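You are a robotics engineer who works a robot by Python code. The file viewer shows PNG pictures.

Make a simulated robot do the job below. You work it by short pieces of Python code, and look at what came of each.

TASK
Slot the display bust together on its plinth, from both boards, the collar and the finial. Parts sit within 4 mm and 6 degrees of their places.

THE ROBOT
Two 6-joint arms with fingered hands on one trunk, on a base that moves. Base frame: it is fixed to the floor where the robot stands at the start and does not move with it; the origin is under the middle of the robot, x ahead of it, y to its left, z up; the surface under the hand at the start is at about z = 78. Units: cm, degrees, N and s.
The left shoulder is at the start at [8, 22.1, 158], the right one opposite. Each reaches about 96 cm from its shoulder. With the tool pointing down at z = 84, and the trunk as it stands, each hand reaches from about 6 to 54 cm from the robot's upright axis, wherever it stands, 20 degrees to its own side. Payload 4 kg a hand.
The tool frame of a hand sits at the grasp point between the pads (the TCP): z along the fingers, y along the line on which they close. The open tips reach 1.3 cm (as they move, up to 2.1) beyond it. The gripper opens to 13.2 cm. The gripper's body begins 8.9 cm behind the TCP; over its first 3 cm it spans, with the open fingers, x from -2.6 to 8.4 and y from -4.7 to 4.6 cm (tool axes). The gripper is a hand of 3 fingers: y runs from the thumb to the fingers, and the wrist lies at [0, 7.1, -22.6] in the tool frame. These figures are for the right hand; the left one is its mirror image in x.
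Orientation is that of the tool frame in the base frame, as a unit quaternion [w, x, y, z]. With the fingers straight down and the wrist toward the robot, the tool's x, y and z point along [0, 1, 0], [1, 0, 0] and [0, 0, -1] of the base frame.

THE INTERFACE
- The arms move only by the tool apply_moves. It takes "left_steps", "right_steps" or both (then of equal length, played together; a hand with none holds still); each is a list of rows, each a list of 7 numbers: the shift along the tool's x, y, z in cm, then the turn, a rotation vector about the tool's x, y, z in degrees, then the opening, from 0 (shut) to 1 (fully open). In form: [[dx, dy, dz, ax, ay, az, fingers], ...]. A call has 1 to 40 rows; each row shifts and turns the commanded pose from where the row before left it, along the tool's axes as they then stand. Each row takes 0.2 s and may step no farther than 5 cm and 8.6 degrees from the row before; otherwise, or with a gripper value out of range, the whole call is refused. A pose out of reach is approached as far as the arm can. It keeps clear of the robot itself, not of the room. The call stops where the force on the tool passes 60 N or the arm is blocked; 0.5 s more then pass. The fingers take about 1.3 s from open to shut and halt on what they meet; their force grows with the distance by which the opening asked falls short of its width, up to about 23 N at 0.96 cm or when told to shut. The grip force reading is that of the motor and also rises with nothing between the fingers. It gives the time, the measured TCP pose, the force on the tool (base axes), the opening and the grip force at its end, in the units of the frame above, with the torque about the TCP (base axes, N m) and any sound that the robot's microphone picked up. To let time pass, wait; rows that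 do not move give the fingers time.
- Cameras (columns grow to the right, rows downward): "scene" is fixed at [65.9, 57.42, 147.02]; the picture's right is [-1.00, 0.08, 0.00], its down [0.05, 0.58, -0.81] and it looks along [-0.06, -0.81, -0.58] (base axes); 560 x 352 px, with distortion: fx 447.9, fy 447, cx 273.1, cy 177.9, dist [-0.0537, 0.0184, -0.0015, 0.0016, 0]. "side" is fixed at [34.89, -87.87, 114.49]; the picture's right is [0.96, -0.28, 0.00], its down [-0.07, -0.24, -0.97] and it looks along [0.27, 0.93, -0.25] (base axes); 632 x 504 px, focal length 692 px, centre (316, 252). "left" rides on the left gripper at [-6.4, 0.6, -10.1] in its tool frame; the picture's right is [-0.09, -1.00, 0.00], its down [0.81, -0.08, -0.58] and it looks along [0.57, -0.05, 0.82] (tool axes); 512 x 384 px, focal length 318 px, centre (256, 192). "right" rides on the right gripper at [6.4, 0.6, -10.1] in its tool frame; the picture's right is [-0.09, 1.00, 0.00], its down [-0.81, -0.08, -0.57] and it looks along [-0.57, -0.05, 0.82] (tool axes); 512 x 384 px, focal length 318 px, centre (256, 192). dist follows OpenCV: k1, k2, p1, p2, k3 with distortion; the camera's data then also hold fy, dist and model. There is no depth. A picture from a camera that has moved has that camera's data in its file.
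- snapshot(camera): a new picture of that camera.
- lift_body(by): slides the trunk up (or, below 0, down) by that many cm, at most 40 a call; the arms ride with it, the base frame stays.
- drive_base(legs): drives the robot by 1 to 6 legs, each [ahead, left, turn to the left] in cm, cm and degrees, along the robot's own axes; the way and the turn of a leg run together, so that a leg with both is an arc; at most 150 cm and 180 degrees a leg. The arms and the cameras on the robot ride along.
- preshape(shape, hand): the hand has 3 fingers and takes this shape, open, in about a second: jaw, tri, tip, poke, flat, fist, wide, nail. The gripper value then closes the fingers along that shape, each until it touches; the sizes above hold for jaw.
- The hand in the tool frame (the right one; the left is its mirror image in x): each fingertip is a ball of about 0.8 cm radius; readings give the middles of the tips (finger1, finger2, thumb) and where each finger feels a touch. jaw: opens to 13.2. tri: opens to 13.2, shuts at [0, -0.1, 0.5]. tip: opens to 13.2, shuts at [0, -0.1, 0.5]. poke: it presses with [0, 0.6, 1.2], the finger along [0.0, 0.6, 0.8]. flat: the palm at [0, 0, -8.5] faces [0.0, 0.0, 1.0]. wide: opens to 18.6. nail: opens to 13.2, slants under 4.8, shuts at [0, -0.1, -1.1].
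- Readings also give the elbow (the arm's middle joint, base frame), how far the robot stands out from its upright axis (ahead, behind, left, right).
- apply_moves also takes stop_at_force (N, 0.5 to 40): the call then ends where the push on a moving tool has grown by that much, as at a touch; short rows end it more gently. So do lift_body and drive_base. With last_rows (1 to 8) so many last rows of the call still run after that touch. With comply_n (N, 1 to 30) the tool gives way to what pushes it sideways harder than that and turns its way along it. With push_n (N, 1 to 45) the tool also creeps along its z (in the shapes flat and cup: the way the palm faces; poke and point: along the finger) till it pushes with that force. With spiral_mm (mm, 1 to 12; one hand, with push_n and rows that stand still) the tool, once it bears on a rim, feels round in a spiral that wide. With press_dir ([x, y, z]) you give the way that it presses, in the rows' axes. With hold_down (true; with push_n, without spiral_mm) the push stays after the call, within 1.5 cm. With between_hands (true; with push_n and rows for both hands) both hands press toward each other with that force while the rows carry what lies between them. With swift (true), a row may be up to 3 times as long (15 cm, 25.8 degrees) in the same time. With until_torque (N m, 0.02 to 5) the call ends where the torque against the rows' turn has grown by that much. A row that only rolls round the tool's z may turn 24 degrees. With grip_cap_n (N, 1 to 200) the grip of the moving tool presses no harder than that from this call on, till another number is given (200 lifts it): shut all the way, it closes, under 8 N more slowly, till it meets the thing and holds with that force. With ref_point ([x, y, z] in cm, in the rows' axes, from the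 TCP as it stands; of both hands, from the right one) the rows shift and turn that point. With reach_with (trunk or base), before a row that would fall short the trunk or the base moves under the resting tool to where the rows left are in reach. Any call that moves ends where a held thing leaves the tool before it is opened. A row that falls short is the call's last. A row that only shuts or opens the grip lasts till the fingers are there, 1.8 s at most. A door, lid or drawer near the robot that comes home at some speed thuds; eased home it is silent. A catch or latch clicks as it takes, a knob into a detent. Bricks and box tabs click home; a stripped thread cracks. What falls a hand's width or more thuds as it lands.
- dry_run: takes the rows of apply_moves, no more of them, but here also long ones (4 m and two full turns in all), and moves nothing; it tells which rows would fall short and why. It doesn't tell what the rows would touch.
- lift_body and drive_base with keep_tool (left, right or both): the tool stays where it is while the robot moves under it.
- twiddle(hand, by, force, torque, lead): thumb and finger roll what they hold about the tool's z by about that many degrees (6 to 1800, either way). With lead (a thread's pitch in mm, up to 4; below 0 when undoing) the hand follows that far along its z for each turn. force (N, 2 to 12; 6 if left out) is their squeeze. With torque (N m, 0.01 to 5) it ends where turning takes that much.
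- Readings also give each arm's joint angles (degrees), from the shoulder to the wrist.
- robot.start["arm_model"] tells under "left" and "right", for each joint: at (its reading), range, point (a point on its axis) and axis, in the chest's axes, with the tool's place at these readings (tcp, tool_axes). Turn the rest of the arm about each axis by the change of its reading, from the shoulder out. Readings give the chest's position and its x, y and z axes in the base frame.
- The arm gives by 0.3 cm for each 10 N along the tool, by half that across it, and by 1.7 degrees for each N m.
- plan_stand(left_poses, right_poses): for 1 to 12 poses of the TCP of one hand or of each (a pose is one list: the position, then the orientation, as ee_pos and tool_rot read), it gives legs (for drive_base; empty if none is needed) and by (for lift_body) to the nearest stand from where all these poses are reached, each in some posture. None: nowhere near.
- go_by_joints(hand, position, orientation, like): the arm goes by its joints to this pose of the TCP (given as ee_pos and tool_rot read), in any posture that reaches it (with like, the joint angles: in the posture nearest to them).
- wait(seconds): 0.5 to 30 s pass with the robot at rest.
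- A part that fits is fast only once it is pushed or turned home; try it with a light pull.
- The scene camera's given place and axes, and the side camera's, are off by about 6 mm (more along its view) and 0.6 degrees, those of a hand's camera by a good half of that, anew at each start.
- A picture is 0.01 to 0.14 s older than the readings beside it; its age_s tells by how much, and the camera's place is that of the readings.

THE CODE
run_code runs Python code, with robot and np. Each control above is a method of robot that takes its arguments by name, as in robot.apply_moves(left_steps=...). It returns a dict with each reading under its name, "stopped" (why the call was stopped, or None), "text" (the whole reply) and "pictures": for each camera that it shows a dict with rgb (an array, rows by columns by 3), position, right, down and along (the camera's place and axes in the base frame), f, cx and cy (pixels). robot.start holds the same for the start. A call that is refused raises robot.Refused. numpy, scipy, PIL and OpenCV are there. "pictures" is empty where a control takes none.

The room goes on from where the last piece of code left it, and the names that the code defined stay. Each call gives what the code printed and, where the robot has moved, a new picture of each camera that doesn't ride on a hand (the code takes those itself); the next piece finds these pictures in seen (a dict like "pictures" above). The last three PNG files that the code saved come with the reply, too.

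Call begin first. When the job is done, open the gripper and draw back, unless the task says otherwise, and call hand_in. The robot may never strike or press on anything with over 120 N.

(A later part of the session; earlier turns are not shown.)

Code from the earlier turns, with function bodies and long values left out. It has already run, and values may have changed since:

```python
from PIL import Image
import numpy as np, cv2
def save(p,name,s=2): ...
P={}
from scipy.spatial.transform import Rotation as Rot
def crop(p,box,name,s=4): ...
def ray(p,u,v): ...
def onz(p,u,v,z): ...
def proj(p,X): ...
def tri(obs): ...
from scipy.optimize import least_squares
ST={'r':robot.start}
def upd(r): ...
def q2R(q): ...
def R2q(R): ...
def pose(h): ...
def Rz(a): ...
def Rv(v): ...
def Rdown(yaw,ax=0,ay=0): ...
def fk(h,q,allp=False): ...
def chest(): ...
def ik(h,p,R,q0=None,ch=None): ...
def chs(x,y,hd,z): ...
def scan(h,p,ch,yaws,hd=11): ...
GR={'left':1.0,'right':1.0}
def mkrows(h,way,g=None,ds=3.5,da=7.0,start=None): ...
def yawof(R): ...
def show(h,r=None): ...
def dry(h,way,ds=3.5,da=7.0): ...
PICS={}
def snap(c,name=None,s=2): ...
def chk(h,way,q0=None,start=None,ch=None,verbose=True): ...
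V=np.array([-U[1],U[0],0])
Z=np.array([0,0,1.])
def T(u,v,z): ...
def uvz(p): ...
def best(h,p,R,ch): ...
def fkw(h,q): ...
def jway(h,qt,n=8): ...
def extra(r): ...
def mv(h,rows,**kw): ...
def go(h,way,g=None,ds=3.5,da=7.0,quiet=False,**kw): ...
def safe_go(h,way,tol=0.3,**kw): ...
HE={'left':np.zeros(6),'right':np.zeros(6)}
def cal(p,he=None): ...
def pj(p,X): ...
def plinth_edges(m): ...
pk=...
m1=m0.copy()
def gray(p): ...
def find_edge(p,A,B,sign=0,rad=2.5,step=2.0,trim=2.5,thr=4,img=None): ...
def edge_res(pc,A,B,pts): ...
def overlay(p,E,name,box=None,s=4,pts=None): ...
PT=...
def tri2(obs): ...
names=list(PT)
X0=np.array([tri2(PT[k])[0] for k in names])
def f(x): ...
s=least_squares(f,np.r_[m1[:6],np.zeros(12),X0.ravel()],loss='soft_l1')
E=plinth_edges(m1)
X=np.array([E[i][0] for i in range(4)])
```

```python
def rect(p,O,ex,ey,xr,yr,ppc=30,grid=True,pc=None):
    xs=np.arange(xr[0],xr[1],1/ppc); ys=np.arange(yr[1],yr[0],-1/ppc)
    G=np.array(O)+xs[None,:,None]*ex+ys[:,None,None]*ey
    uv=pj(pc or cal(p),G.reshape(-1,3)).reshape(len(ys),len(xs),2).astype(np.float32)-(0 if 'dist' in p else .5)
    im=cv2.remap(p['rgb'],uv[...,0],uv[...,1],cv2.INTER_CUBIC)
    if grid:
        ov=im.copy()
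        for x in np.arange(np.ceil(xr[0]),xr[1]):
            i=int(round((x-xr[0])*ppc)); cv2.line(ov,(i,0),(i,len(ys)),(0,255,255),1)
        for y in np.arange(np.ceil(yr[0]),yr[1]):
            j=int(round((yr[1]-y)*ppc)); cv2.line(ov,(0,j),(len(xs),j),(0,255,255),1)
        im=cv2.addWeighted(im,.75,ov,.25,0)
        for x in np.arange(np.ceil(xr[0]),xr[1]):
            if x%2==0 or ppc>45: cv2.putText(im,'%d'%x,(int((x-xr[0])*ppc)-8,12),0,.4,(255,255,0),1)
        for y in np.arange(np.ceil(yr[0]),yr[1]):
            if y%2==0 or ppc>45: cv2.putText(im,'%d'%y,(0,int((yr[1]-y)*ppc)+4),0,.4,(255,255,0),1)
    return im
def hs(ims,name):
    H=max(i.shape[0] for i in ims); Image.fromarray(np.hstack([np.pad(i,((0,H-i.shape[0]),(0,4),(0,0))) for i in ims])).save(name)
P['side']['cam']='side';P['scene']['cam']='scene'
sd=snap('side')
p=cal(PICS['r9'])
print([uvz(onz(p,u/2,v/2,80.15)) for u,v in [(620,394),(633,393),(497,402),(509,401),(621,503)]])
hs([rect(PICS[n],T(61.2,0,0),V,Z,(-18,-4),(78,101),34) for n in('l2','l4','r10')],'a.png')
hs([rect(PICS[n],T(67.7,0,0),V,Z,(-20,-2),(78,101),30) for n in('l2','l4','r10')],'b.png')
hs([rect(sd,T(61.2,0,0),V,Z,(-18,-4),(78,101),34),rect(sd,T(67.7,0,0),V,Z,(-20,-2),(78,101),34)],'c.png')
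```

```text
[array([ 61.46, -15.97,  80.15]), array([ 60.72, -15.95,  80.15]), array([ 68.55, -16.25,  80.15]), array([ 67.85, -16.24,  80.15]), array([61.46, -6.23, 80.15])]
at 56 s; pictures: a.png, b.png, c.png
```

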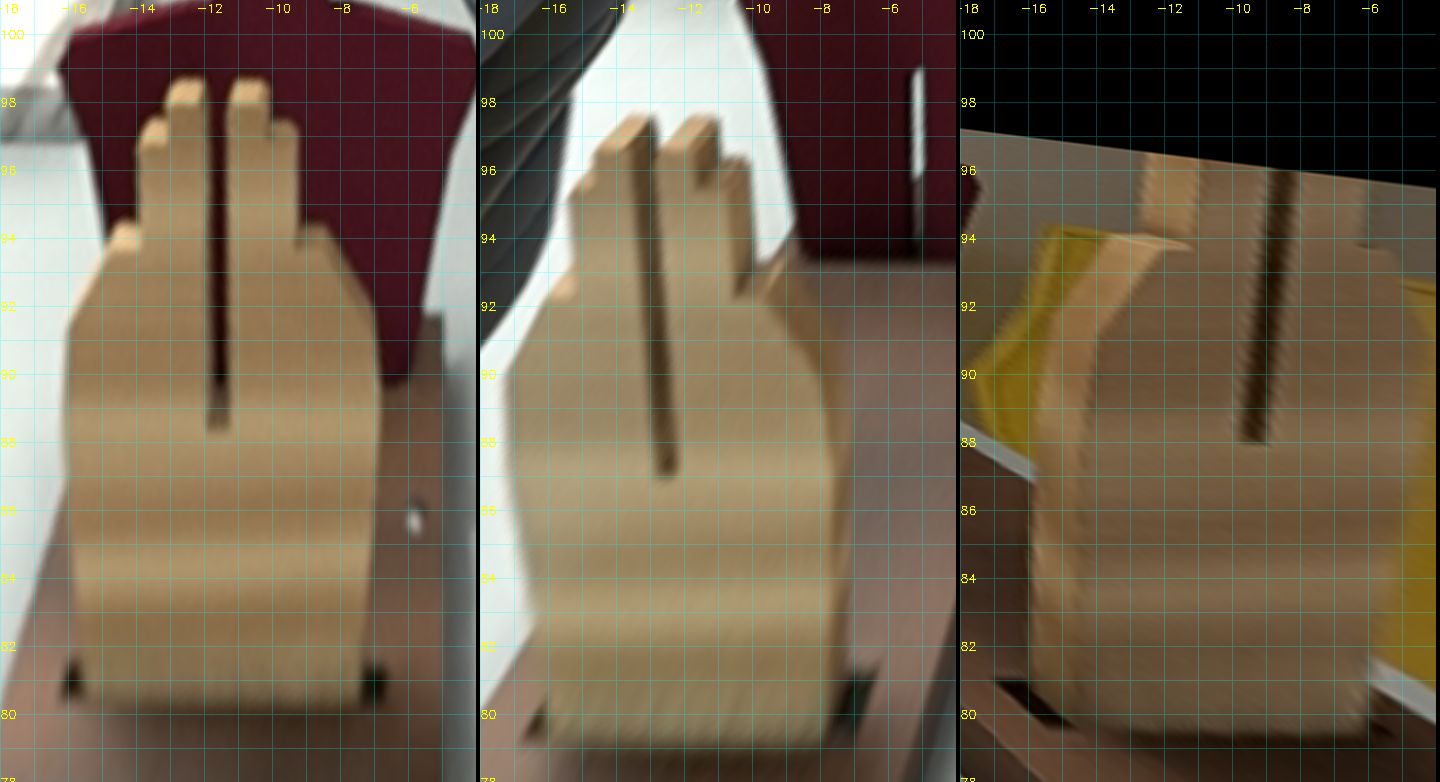

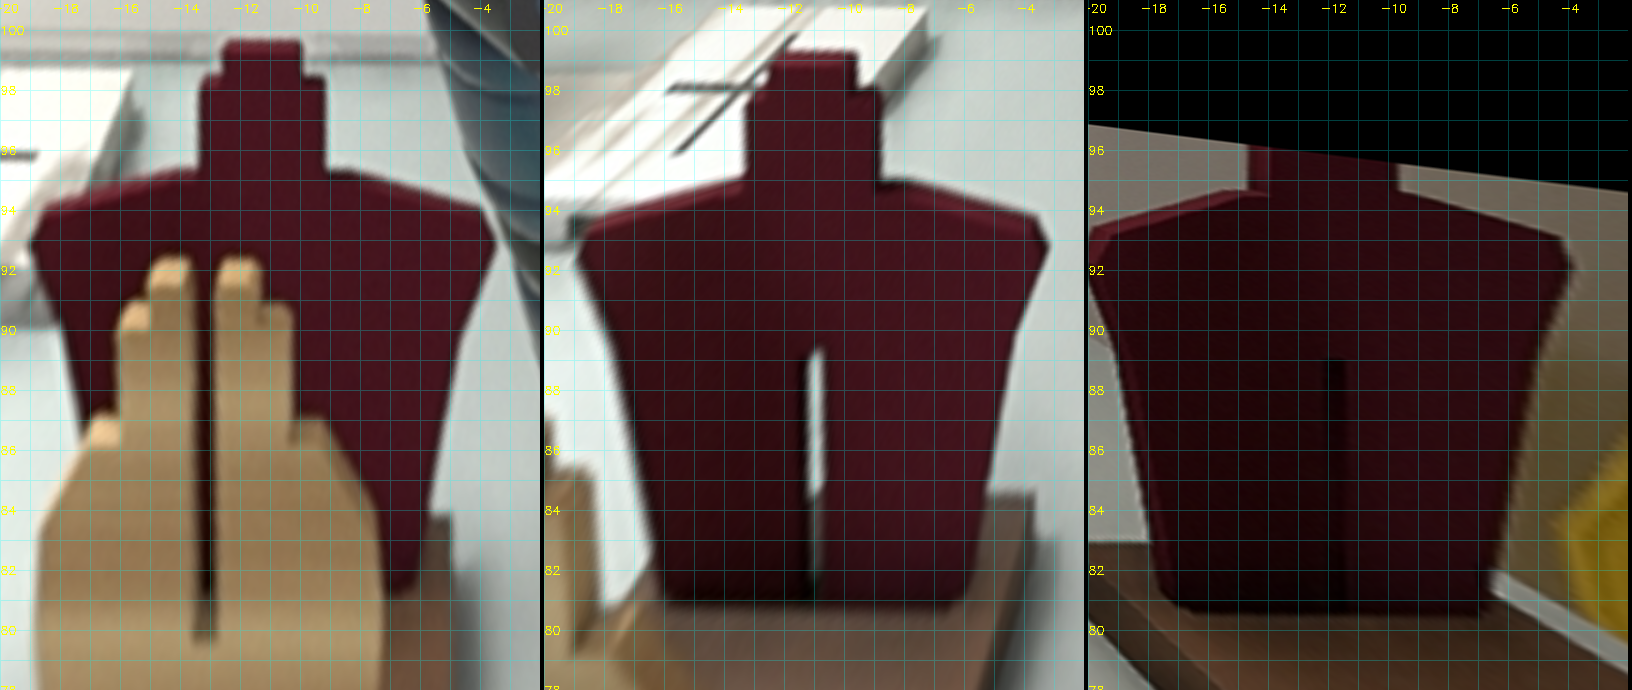

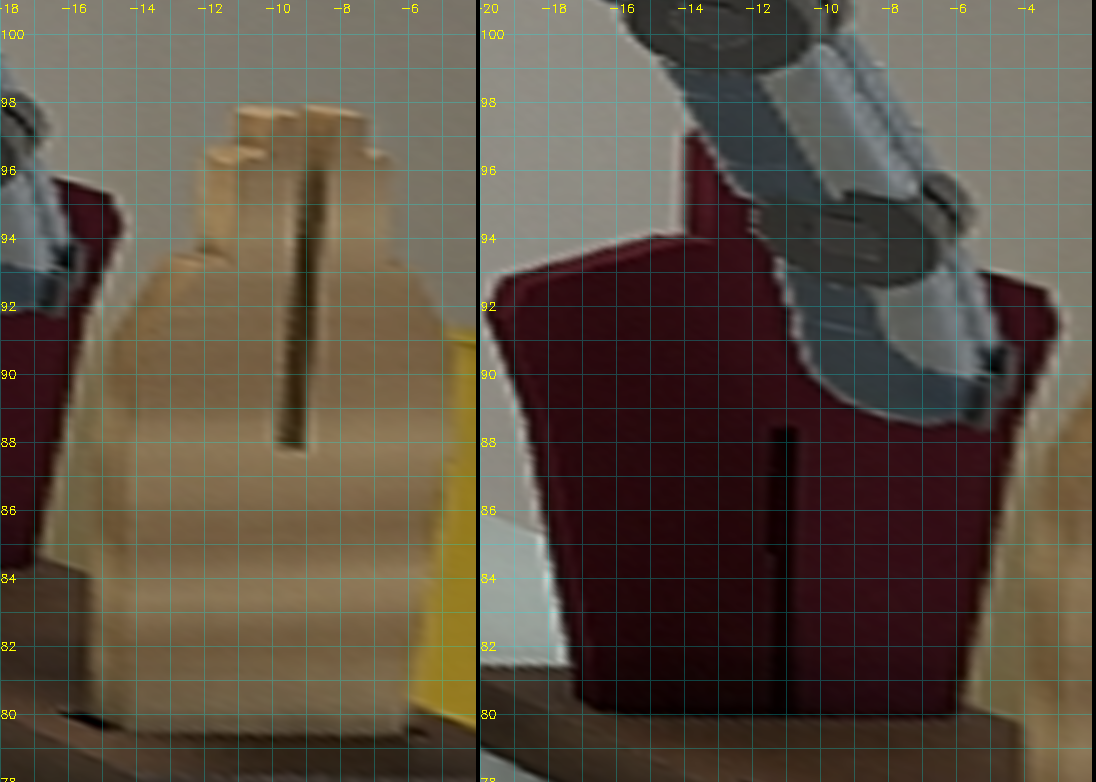

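```python
PICS['sd']=sd
def trir(u0,obs):
    o=[]
    for n,(v,z) in obs.items():
        pc=cal(PICS[n]); uv=pj(pc,T(u0,v,z))[0]; o.append((pc,*uv))
    X,e=tri(o); return uvz(X),[x.tolist() for x in e]
print('wood slot end',trir(61.2,{'l2':(-11.65,88.4),'l4':(-12.55,86.9),'r10':(-9.45,87.9)}))
print('wood slot end',trir(61.2,{'l4':(-12.55,86.9),'r10':(-9.45,87.9)}))
print('wood neck foot -v',trir(61.2,{'l2':(-14.0,93.7),'l4':(-15.3,92.25),'r10':(-11.2,93.7)}))
print('wood tip -v',trir(61.2,{'l2':(-13.2,97.95),'l4':(-14.7,96.55),'sd':(-10.1,97.6)}))
print('wood tip +v',trir(61.2,{'l2':(-10.3,97.95),'l4':(-11.7,96.55),'sd':(-7.2,97.6)}))
print('red slot end',trir(67.7,{'l4':(-11.15,89.4),'r10':(-11.75,89.1),'sd':(-11.1,88.45)}))
print('red sh +v',trir(67.7,{'l2':(-3.5,92.7),'l4':(-3.2,92.6),'r10':(-3.8,92.1)}))
print('red neck foot -v',trir(67.7,{'l2':(-13.45,95.0),'l4':(-13.3,94.7),'r10':(-14.0,94.5)}))
crop(PICS['r9'],(215,160,385,384),'a.png',5)
```

```text
wood slot end (array([ 60.56, -11.48,  88.85]), [[-0.5, -1.8], [-0.1, 1.6], [-0.6, 0.9]])
wood slot end (array([ 60.47, -11.44,  88.75]), [[0.1, 0.3], [0.3, -0.2]])
wood neck foot -v (array([ 60.32, -13.68,  94.38]), [[-0.3, -1.9], [-0.3, 1.9], [-0.4, 0.7]])
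wood tip -v (array([ 60.07, -12.84,  98.46]), [[-0.9, -3.9], [-0.1, 0.1], [2.3, -2.4]])
wood tip +v (array([ 60.05, -10.06,  98.47]), [[-1.3, -3.9], [0.3, -0.1], [2.2, -2.4]])
red slot end (array([ 67.84, -11.36,  88.8 ]), [[0.1, -1.9], [0.8, -1.5], [1.8, -2.0]])
red sh +v (array([68.04, -3.41, 92.12]), [[-0.2, -1.4], [-0.3, -0.0], [-1.1, 1.3]])
red neck foot -v (array([ 68.04, -13.56,  94.46]), [[-0.6, -1.3], [0.3, 0.9], [-0.4, 0.9]])
at 56 s; pictures: a.png
```

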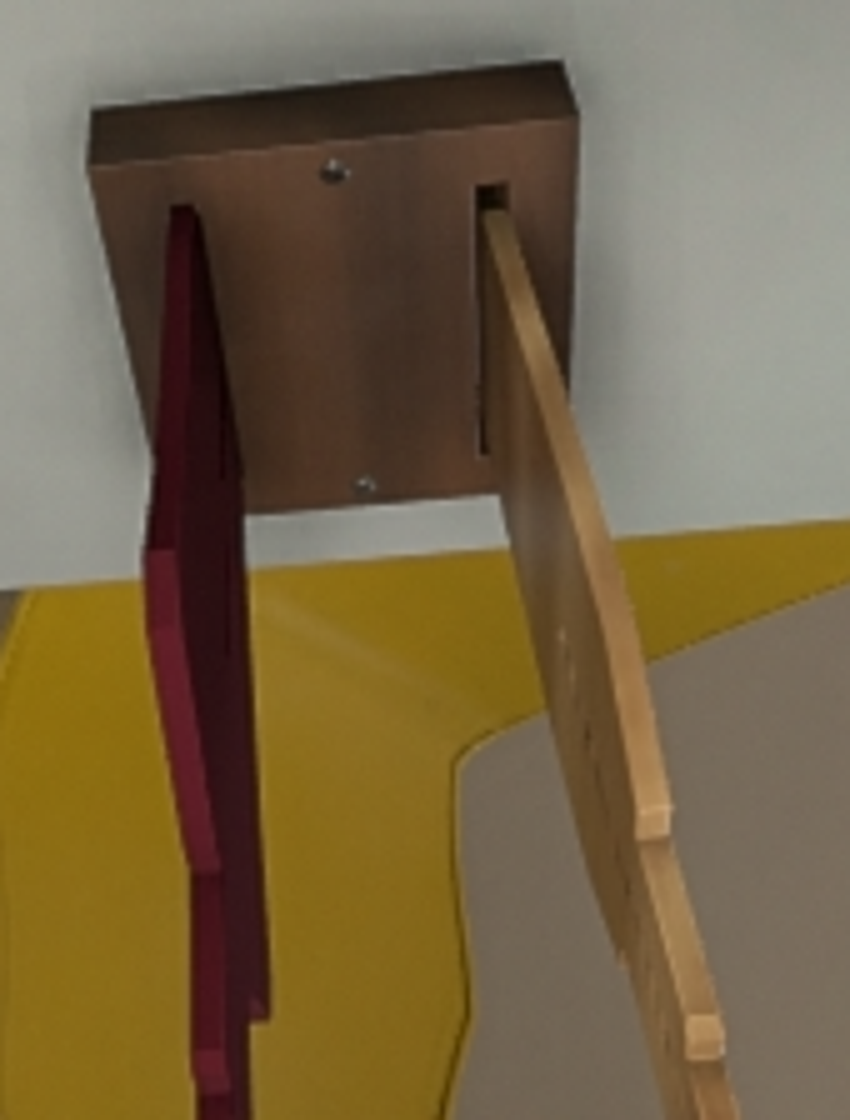

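```python
def arm_pts(h,q=None):
    q=ST['r'][h+'_joint angles'] if q is None else q
    c,C=chest(); _,_,pts=fk(h,q,True); return [uvz(c+C@pts[i]) for i in (3,5)]
wayL=[(T(80,-22,106),Rdown(-125)),(T(76,0,110),Rdown(-118)),(T(62,32,112),Rdown(-95))]
w,q=chk('left',wayL); print(arm_pts('left',q))
YR=191.8
wayR=[(T(56,-30,106),Rdown(180)),(T(61.05,-11.45,104),Rdown(YR)),(T(61.05,-11.45,92),Rdown(YR)),(T(61.05,-11.45,100),Rdown(YR)),(T(61,-27,100),Rdown(170)),(T(74,-29,99),Rdown(135)),(T(84,-30,96.5),Rdown(102.3)),(T(84,-30,92),Rdown(102.3)),(T(84,-30,102),Rdown(102.3))]
w,q=chk('right',wayR[:3]); print(arm_pts('right',q))
w,q=chk('right',wayR); print(arm_pts('right',q))
safe_go('left',wayL)
```

```text
[ 82.79  -5.46 106.  ] [ -17.    8.    0.  105.  -34.  -91. -127.] maxerr 0.0
   [ 74.45  15.28 110.  ] [  14.    4.    0.  117.  -23.  -88. -149.] maxerr 0.0
   [ 54.3   43.81 112.  ] [  57.   18.    0.  101.  -10.  -81. -166.] maxerr 0.0
[array([ 42.99,  -1.32, 120.78]), array([ 59.99,  25.23, 134.57])]
   [ 60.89 -18.13 106.  ] [ -64.   -5.    0.  120.  -39. -101. -117.] maxerr 0.0
   [ 62.11   1.06 104.  ] [ -68.   21.    0.   84.  -36.  -88. -117.] maxerr 0.0
   [62.11  1.06 92.  ] [ -68.   21.    0.   63.  -39.  -71. -104.] maxerr 0.0
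[array([ 41.13, -42.61, 121.61]), array([ 53.98, -11.48, 114.56])]
   [ 60.89 -18.13 106.  ] [ -64.   -5.    0.  120.  -39. -101. -117.] maxerr 0.0
   [ 62.11   1.06 104.  ] [ -68.   21.    0.   84.  -36.  -88. -117.] maxerr 0.0
   [62.11  1.06 92.  ] [ -68.   21.    0.   63.  -39.  -71. -104.] maxerr 0.0
   [ 62.11   1.06 100.  ] [ -68.   20.    0.   78.  -37.  -82. -113.] maxerr 0.0
   [ 65.18 -14.18 100.  ] [ -60.    2.    0.  102.  -40.  -95. -106.] maxerr 0.0
   [ 78.32 -13.53  99.  ] [ -45.   19.    0.   78.  -40. -103.  -86.] maxerr 0.0
   [ 88.32 -12.5   96.5 ] [ -36.   43.    0.   34.  -32. -101.  -54.] maxerr 0.0
   [ 88.32 -12.5   92.  ] [-36.  50.   0.  12. -32. -87. -46.] maxerr 0.7
   [ 88.32 -12.5  102.  ] [ -36.   39.    0.   50.  -34. -111.  -62.] maxerr 0.0
[array([ 56.19, -42.91, 128.55]), array([ 83.92, -22.93, 124.56])]
left p [ 54.38  43.8  112.02] yaw -95.3 z [-0.  0. -1.] F [-0.2, 0.2, 0.1] M [0.01, -0.01, 0.0] w 13.18 gf 0.0 q [57.7, 18.3, 0.0, 102.0, -10.1, -81.6, -166.6] stop None
   err [ 0.08 -0.01  0.02] [ 0.    0.11 -0.27]
at 60 s; pictures: scene, side
```

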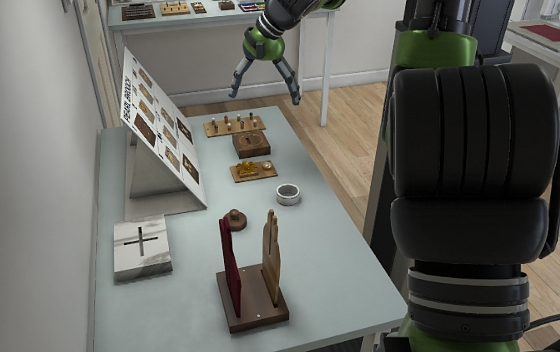

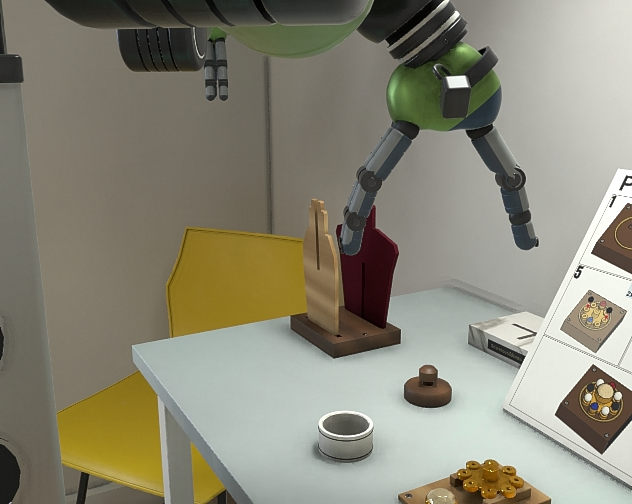

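```python
r=upd(robot.lift_body(by=-2.5)); extra(r); print(r['chest position'])
wayR=[(T(56,-30,106),Rdown(180)),(T(61.05,-11.45,103),Rdown(YR)),(T(61.05,-11.45,92),Rdown(YR)),(T(61.05,-11.45,100),Rdown(YR)),(T(61,-27,100),Rdown(170)),(T(74,-29,99),Rdown(135)),(T(84,-30,96.5),Rdown(102.3)),(T(84,-30,92),Rdown(102.3)),(T(84,-30,100),Rdown(102.3))]
chk('right',wayR)
safe_go('right',wayR[:2],g=0.3)
go('right',wayR[1:2])
print(ST['r']['right_fingertips'])
snap('right','r13'); crop(snap('side'),(240,40,440,360),'a.png',4)
```

```text
[33.82, -30.21, 152.62]
   [ 60.89 -18.13 106.  ] [ -64.   -3.    0.  123.  -40. -104. -120.] maxerr 0.0
   [ 62.11   1.06 103.  ] [ -68.   21.    0.   86.  -36.  -89. -118.] maxerr 0.0
   [62.11  1.06 92.  ] [ -68.   21.    0.   69.  -38.  -75. -107.] maxerr 0.0
   [ 62.11   1.06 100.  ] [ -68.   20.    0.   82.  -36.  -86. -115.] maxerr 0.0
   [ 65.18 -14.18 100.  ] [ -60.    3.    0.  105.  -40.  -99. -108.] maxerr 0.0
   [ 78.32 -13.53  99.  ] [ -45.   19.    0.   82.  -41. -106.  -89.] maxerr 0.0
   [ 88.32 -12.5   96.5 ] [ -36.   41.    0.   43.  -33. -106.  -58.] maxerr 0.0
   [ 88.32 -12.5   92.  ] [-36.  48.   0.  22. -32. -94. -50.] maxerr 0.0
   [ 88.32 -12.5  100.  ] [ -36.   39.    0.   51.  -34. -112.  -62.] maxerr 0.0
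right p [ 61.75   1.09 102.88] yaw -167.9 z [ 0.01  0.   -1.  ] F [-0.2, -0.8, -0.9] M [0.02, 0.0, 0.01] w 3.98 gf 0.1 q [-68.5, 20.3, 0.0, 87.2, -36.8, -89.8, -117.9] stop None
   err [-0.36  0.03 -0.12] [ 0.03 -0.32  0.29]
right p [ 62.17   0.89 103.02] yaw -168.4 z [-0. -0. -1.] F [-0.3, -0.1, 0.1] M [0.0, 0.01, -0.01] w 3.98 gf 0.0 q [-67.9, 20.5, 0.0, 87.3, -36.3, -90.2, -118.1] stop None
   err [ 0.06 -0.17  0.02] [-0.11  0.23 -0.19]
[[1.2, 2.76, 0.48], [-1.16, 2.75, 0.47], [0.0, -2.83, 0.42]]
at 65 s; pictures: scene, side, r13.png, a.png
```

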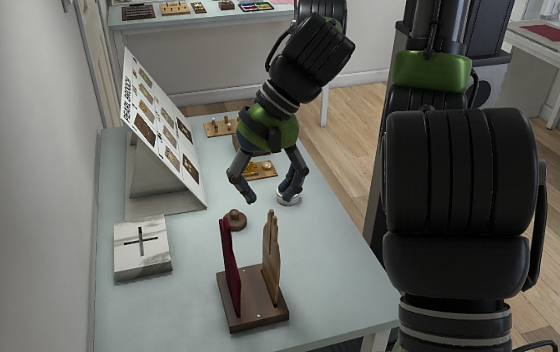

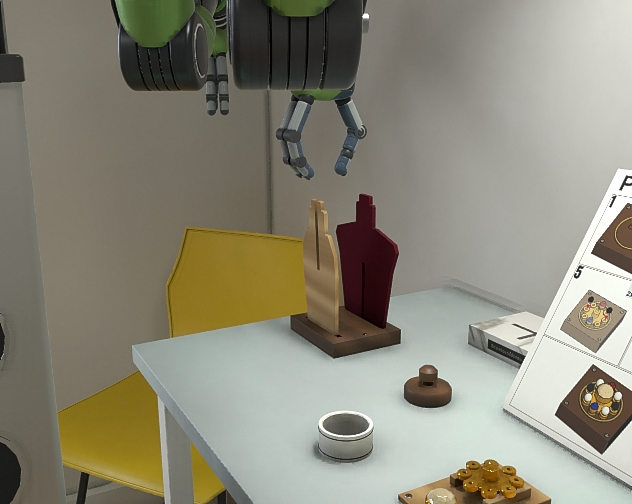

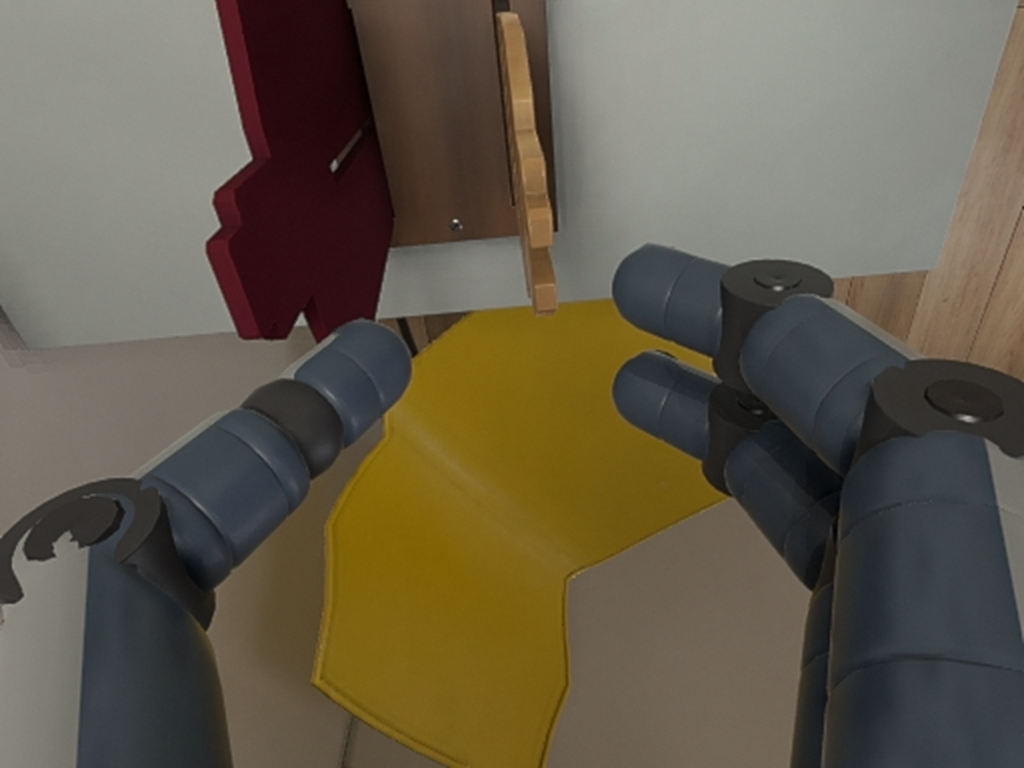

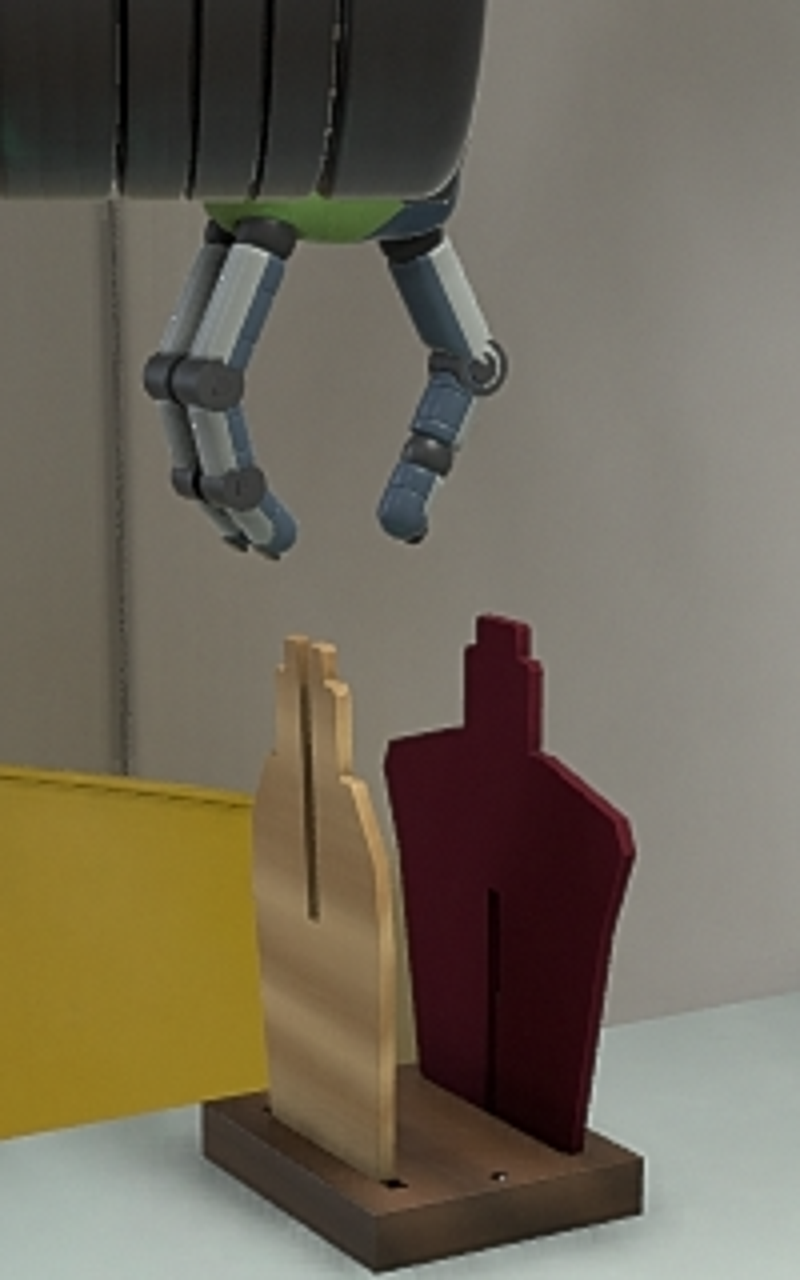

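```python
# half outlines: (s, depth below top)
WOOD=[(0.34,9.75),(0.34,0),(1.4,0),(1.4,1.2),(2.2,1.2),(2.2,4.2),(3.0,4.25),(4.4,6.7),(4.6,9.5),(4.0,17.5)]
RED=[(0,0),(1.4,0),(1.4,1.2),(2.2,1.2),(2.2,4.2),(3.0,4.25),(7.6,5.5),(8.0,6.6),(6.9,9.6),(5.5,17.5)]
def board_edges(half,c,R,t=.6,faces=(1,-1),cross=True):
    # R columns: s axis, normal, down
    E=[]
    for sg in (1,-1):
        for fc in faces:
            pts=[c+R@np.array([sg*s,fc*t/2,d]) for s,d in half]
            E+=list(zip(pts[:-1],pts[1:]))
        if cross:
            for s,d in half: E.append((c+R@np.array([sg*s,t/2,d]),c+R@np.array([sg*s,-t/2,d])))
    return E
Rw=Rv(-V*2.1)@Rdown(YR); cw=T(60.4,-11.45,98.5)
print(uvz(cw+Rw[:,2]*18.4))
Rr=Rdown(YR); cr=T(68.3,-11.4,98.6)
E=board_edges(WOOD,cw,Rw)+board_edges(RED,cr,Rr)
overlay(PICS['r13'],E,'a.png',box=(90,0,300,200),s=5);overlay(PICS['r10'],E,'b.png',box=(190,190,360,384),s=5);overlay(PICS['l4'],E,'c.png',box=(70,80,250,270),s=5);
```

```text
[ 61.07 -11.45  80.11]
at 65 s; pictures: a.png, b.png, c.png
```

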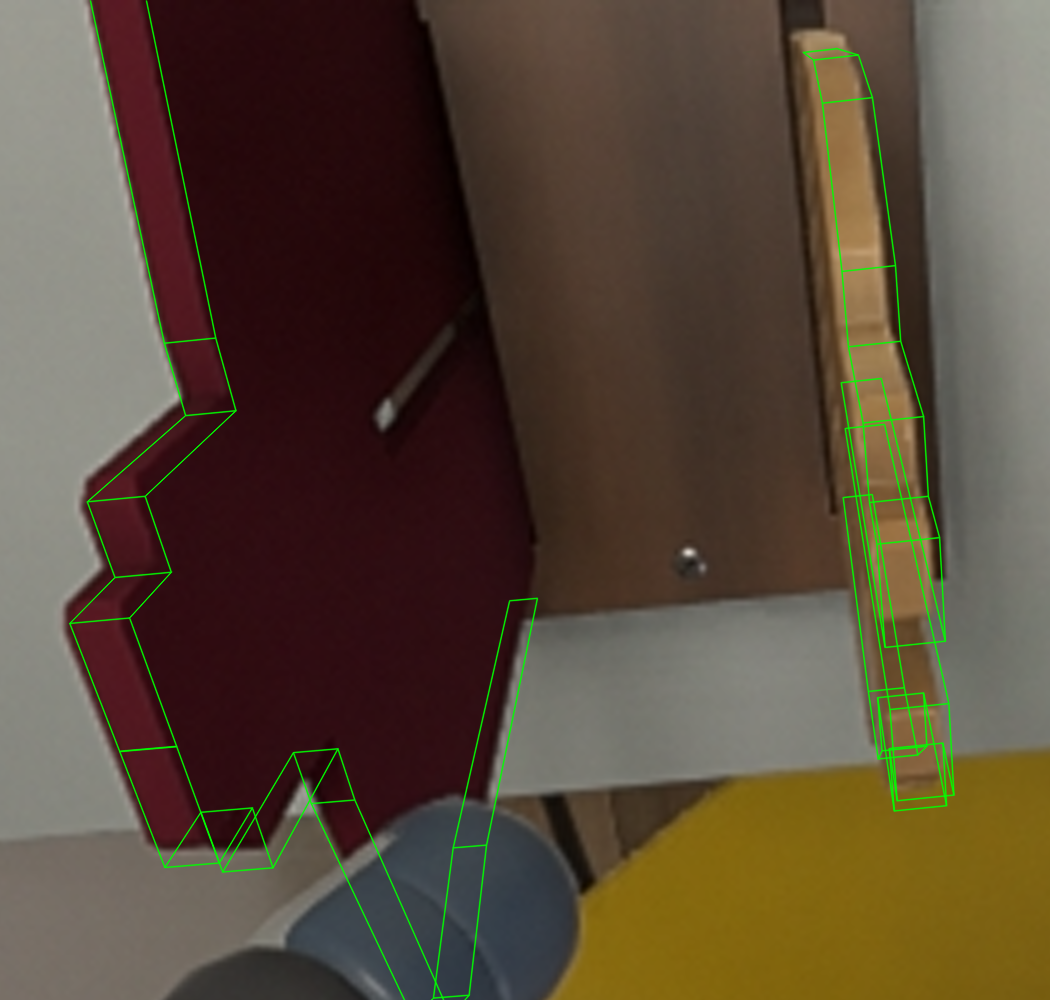

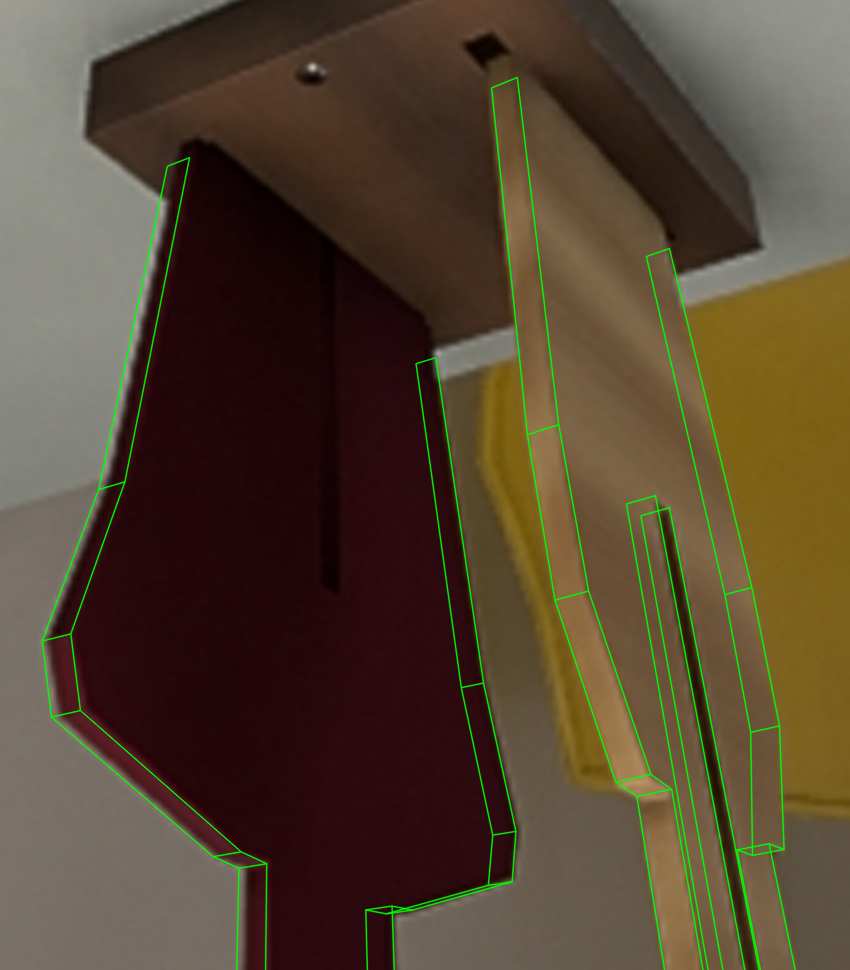

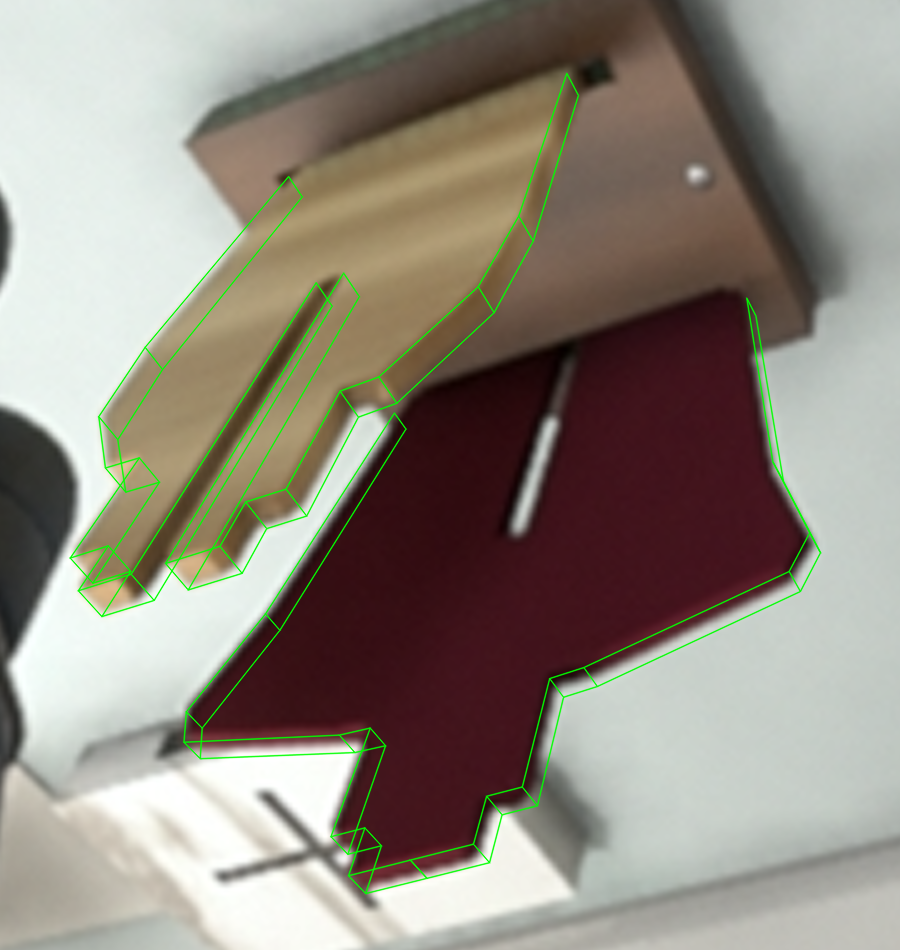

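```python
GR['right']=0.22
mv('right',[[0,0,0,0,0,0,.22]]*2)
r=go('right',[(T(61.1,-11.65,92),Rdown(YR))],ds=1.0,stop_at_force=5)
snap('right','r14'); crop(snap('side'),(240,100,440,360),'a.png',4)
```

```text
! left_mean force: [-0.1, -0.04, 0.02]
   ! right_mean force: [0.08, 0.04, -0.02]
right p [62.37  1.01 92.  ] yaw -167.8 z [-0.  0. -1.] F [0.4, -0.2, -0.1] M [-0.01, 0.01, 0.0] w 2.88 gf 0.1 q [-67.8, 19.7, 0.0, 70.1, -37.8, -75.2, -107.5] stop None
   err [0.18 0.14 0.  ] [0.16 0.02 0.38]
at 72 s; pictures: scene, side, r14.png, a.png
```

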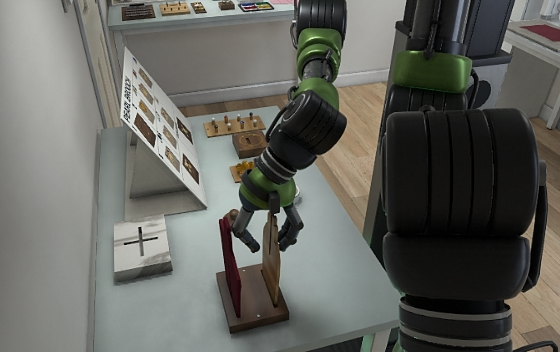

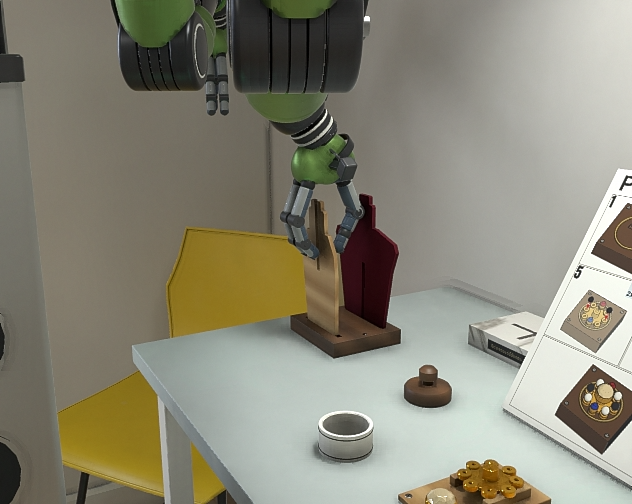

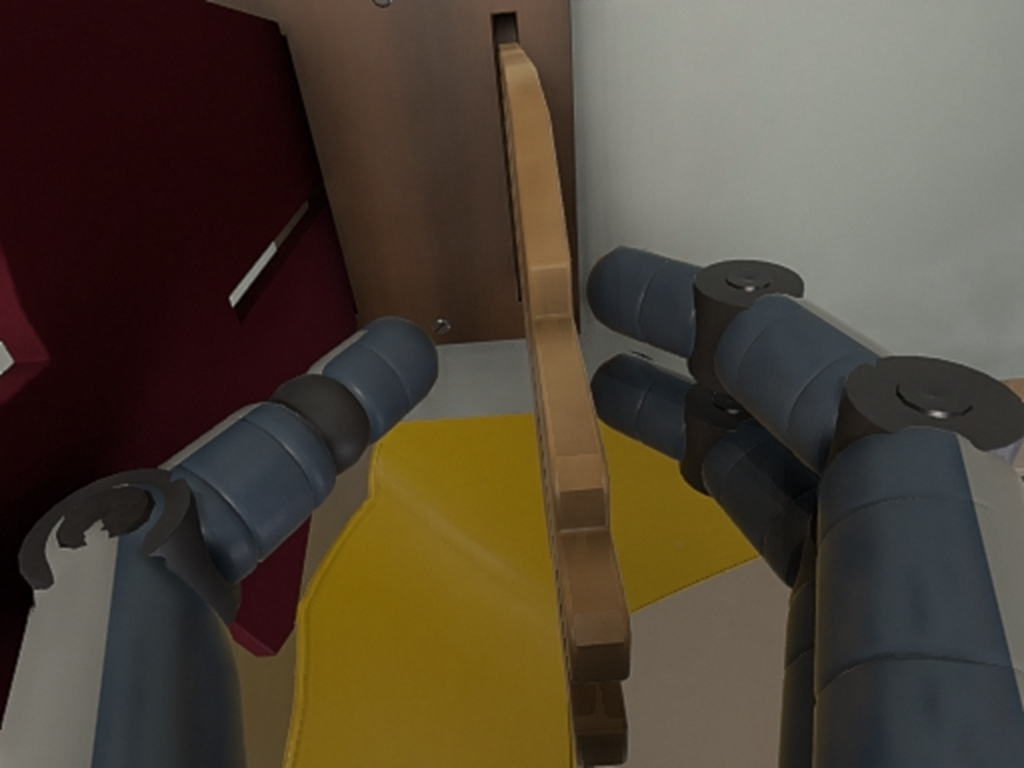

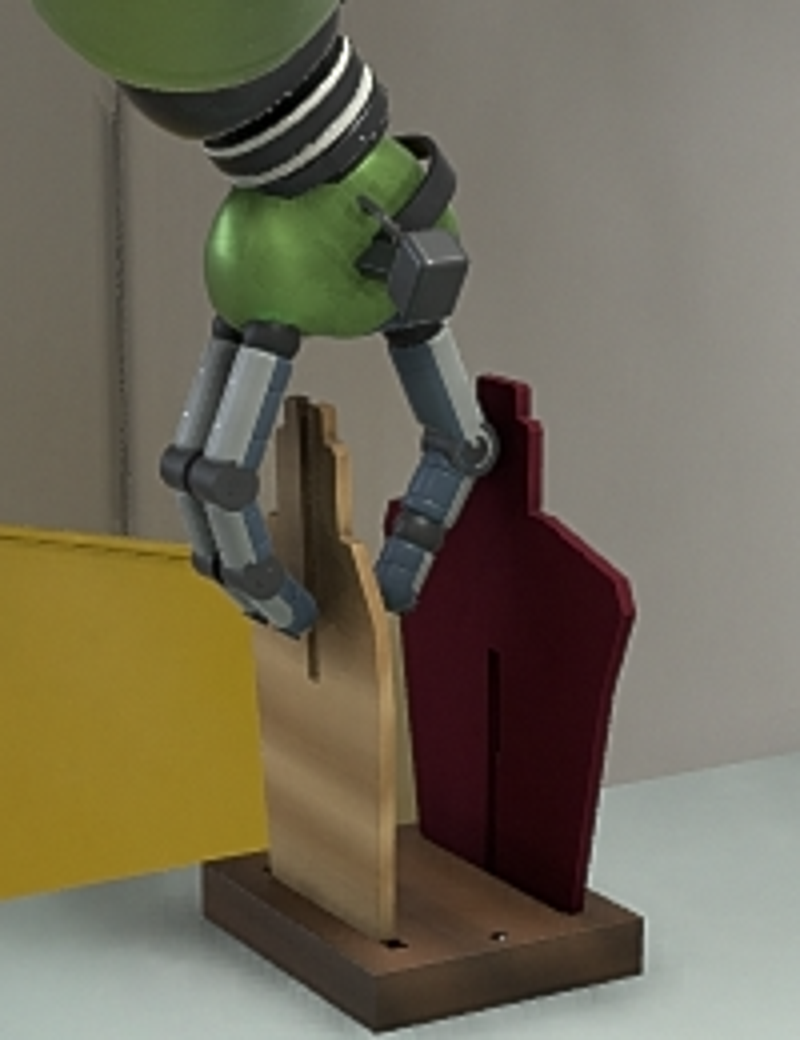

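```python
def fit_board(p,pts,c0,R0,t=None):
    pc=cal(p)
    def f(x):
        c=c0+x[:3]; R=R0@Rv(x[3:6]); tt=x[6] if t is None else t; r=[]
        for (s,d),(a,b) in pts:
            r+=list(pj(pc,c+R@np.array([s,-tt/2,d]))[0]-np.array(a)/2)+list(pj(pc,c+R@np.array([s,tt/2,d]))[0]-np.array(b)/2)
        return np.r_[r,x[3:6]*.3,(x[6]-.5)*.1]
    s=least_squares(f,np.r_[np.zeros(6),.5]); return c0+s.x[:3],R0@Rv(s.x[3:6]),s.x[6],s.fun
pts=[((2.2,1.2),((557,493),(606,487))),((1.4,1.2),((560,532),(608,527))),((1.4,0),((571,645),(628,641))),((.34,0),((572,680),(628,676))),((-.34,0),((577,733),(625,729))),((-1.4,0),((579,765),(625,762))),((3.0,4.25),((530,267),(568,263))),((2.2,4.2),((534,320),(571,316)))]
c,R,t,res=fit_board(PICS['r14'],pts,cw,Rw)
p0,R0=pose('right')
print(t,res.round(1)); print('top in tool',R0.T@(c-p0),np.degrees(Rot.from_matrix(R0.T@R).as_rotvec()),uvz(c),uvz(p0))
print('at tips',R0.T@(c+R[:,2]*7-p0))
overlay(PICS['r14'],board_edges(WOOD,c,R,t),'a.png',box=(190,0,380,384),s=3)
pc=cal(PICS['r14']); print([ (pj(pc,p0+R0@np.array(k))[0]*2).round(0) for k in ST['r']['right_fingertips']])
print([R0.T@(onz(pc,u/2,v/2,80.15)-p0) for u,v in [(491,14),(515,12),(520,300)]])
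```

```text
0.52494026500945 [-1.2 -3.3  0.7 -2.8 -0.7  2.3 -0.3  2.5  0.3 -1.6  0.1 -2.2  1.6  7.6 -0.9  7.4  0.1 -4.4  0.  -4.4  0.4 -1.  -0.7 -1.3 -0.5  0.2  0.8  0.  -0.1
  0.7  0.6  0.7  0.   1.2 -0.2  0. ]
top in tool [-0.24  0.97 -6.73] [ 2.17  4.16 -0.2 ] [ 60.32 -11.34  98.73] [ 61.3  -11.55  92.  ]
at tips [0.27 0.7  0.25]
[array([625., 277.]), array([629., 384.]), array([392., 355.])]
[array([ 4.81, -0.18, 11.84]), array([ 4.8 ,  0.55, 11.84]), array([-4.89, -0.13, 11.86])]
at 72 s; pictures: a.png
```

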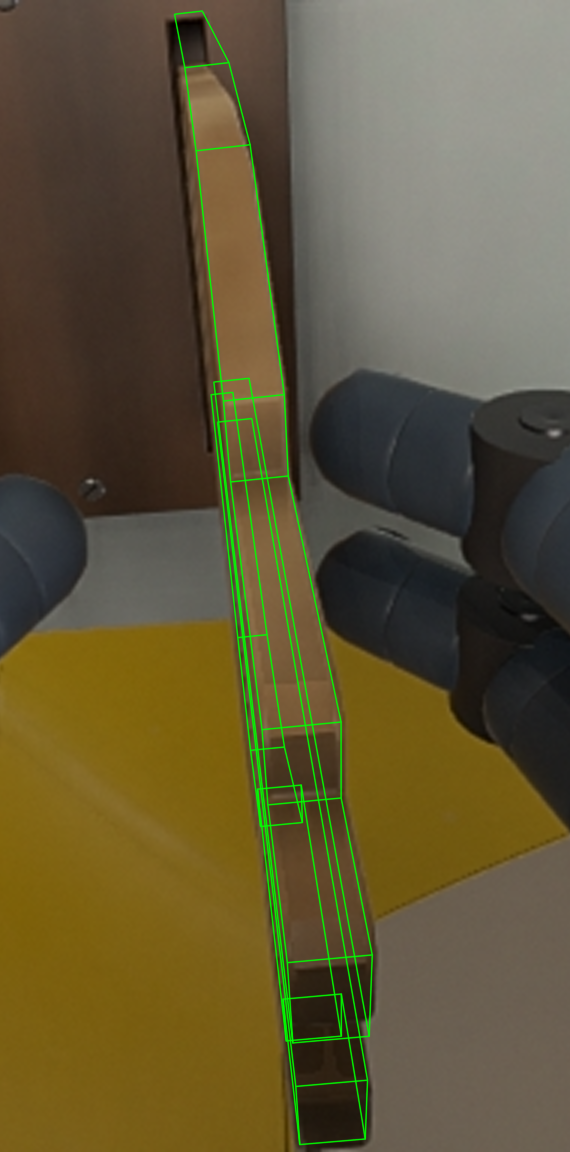

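```python
mv('right',[[0,0.25,0,0,0,0,.22],[0,0,0,0,0,0,.22]])
show('right')
r=mv('right',[[0,0,0,0,0,0,g] for g in (.18,.14,.1,.06,0)]+[[0,0,0,0,0,0,0]]*3); GR['right']=0
show('right'); print(r['right_fingertips'])
snap('right','r15'); crop(snap('side'),(240,100,440,360),'a.png',4)
```

```text
right p [62.05  0.93 92.06] yaw -168.0 z [-0.  0. -1.] F [0.0, 0.4, -0.3] M [0.01, -0.01, 0.0] w 2.88 gf 0.1 q [-68.1, 19.5, 0.0, 70.4, -37.9, -75.5, -107.3] stop None
   ! left_mean force: [-0.11, 0.08, 0.08]
   ! right_mean force: [-0.09, -0.05, 0.01]
   ! right_touch: [[1.27, 0.27, 0.48], [-1.15, 0.33, 0.54], [-0.02, -0.35, 0.28]]
right p [62.03  0.94 92.04] yaw -167.8 z [-0.  0. -1.] F [-0.4, -0.2, 0.5] M [-0.02, 0.05, 0.01] w 0.11 gf 23.0 q [-68.0, 19.5, 0.0, 70.3, -37.8, -75.5, -107.4] stop None
[[1.29, 0.79, 0.49], [-1.24, 0.79, 0.48], [-0.01, -0.79, 0.33]]
at 76 s; pictures: scene, side, r15.png, a.png
```

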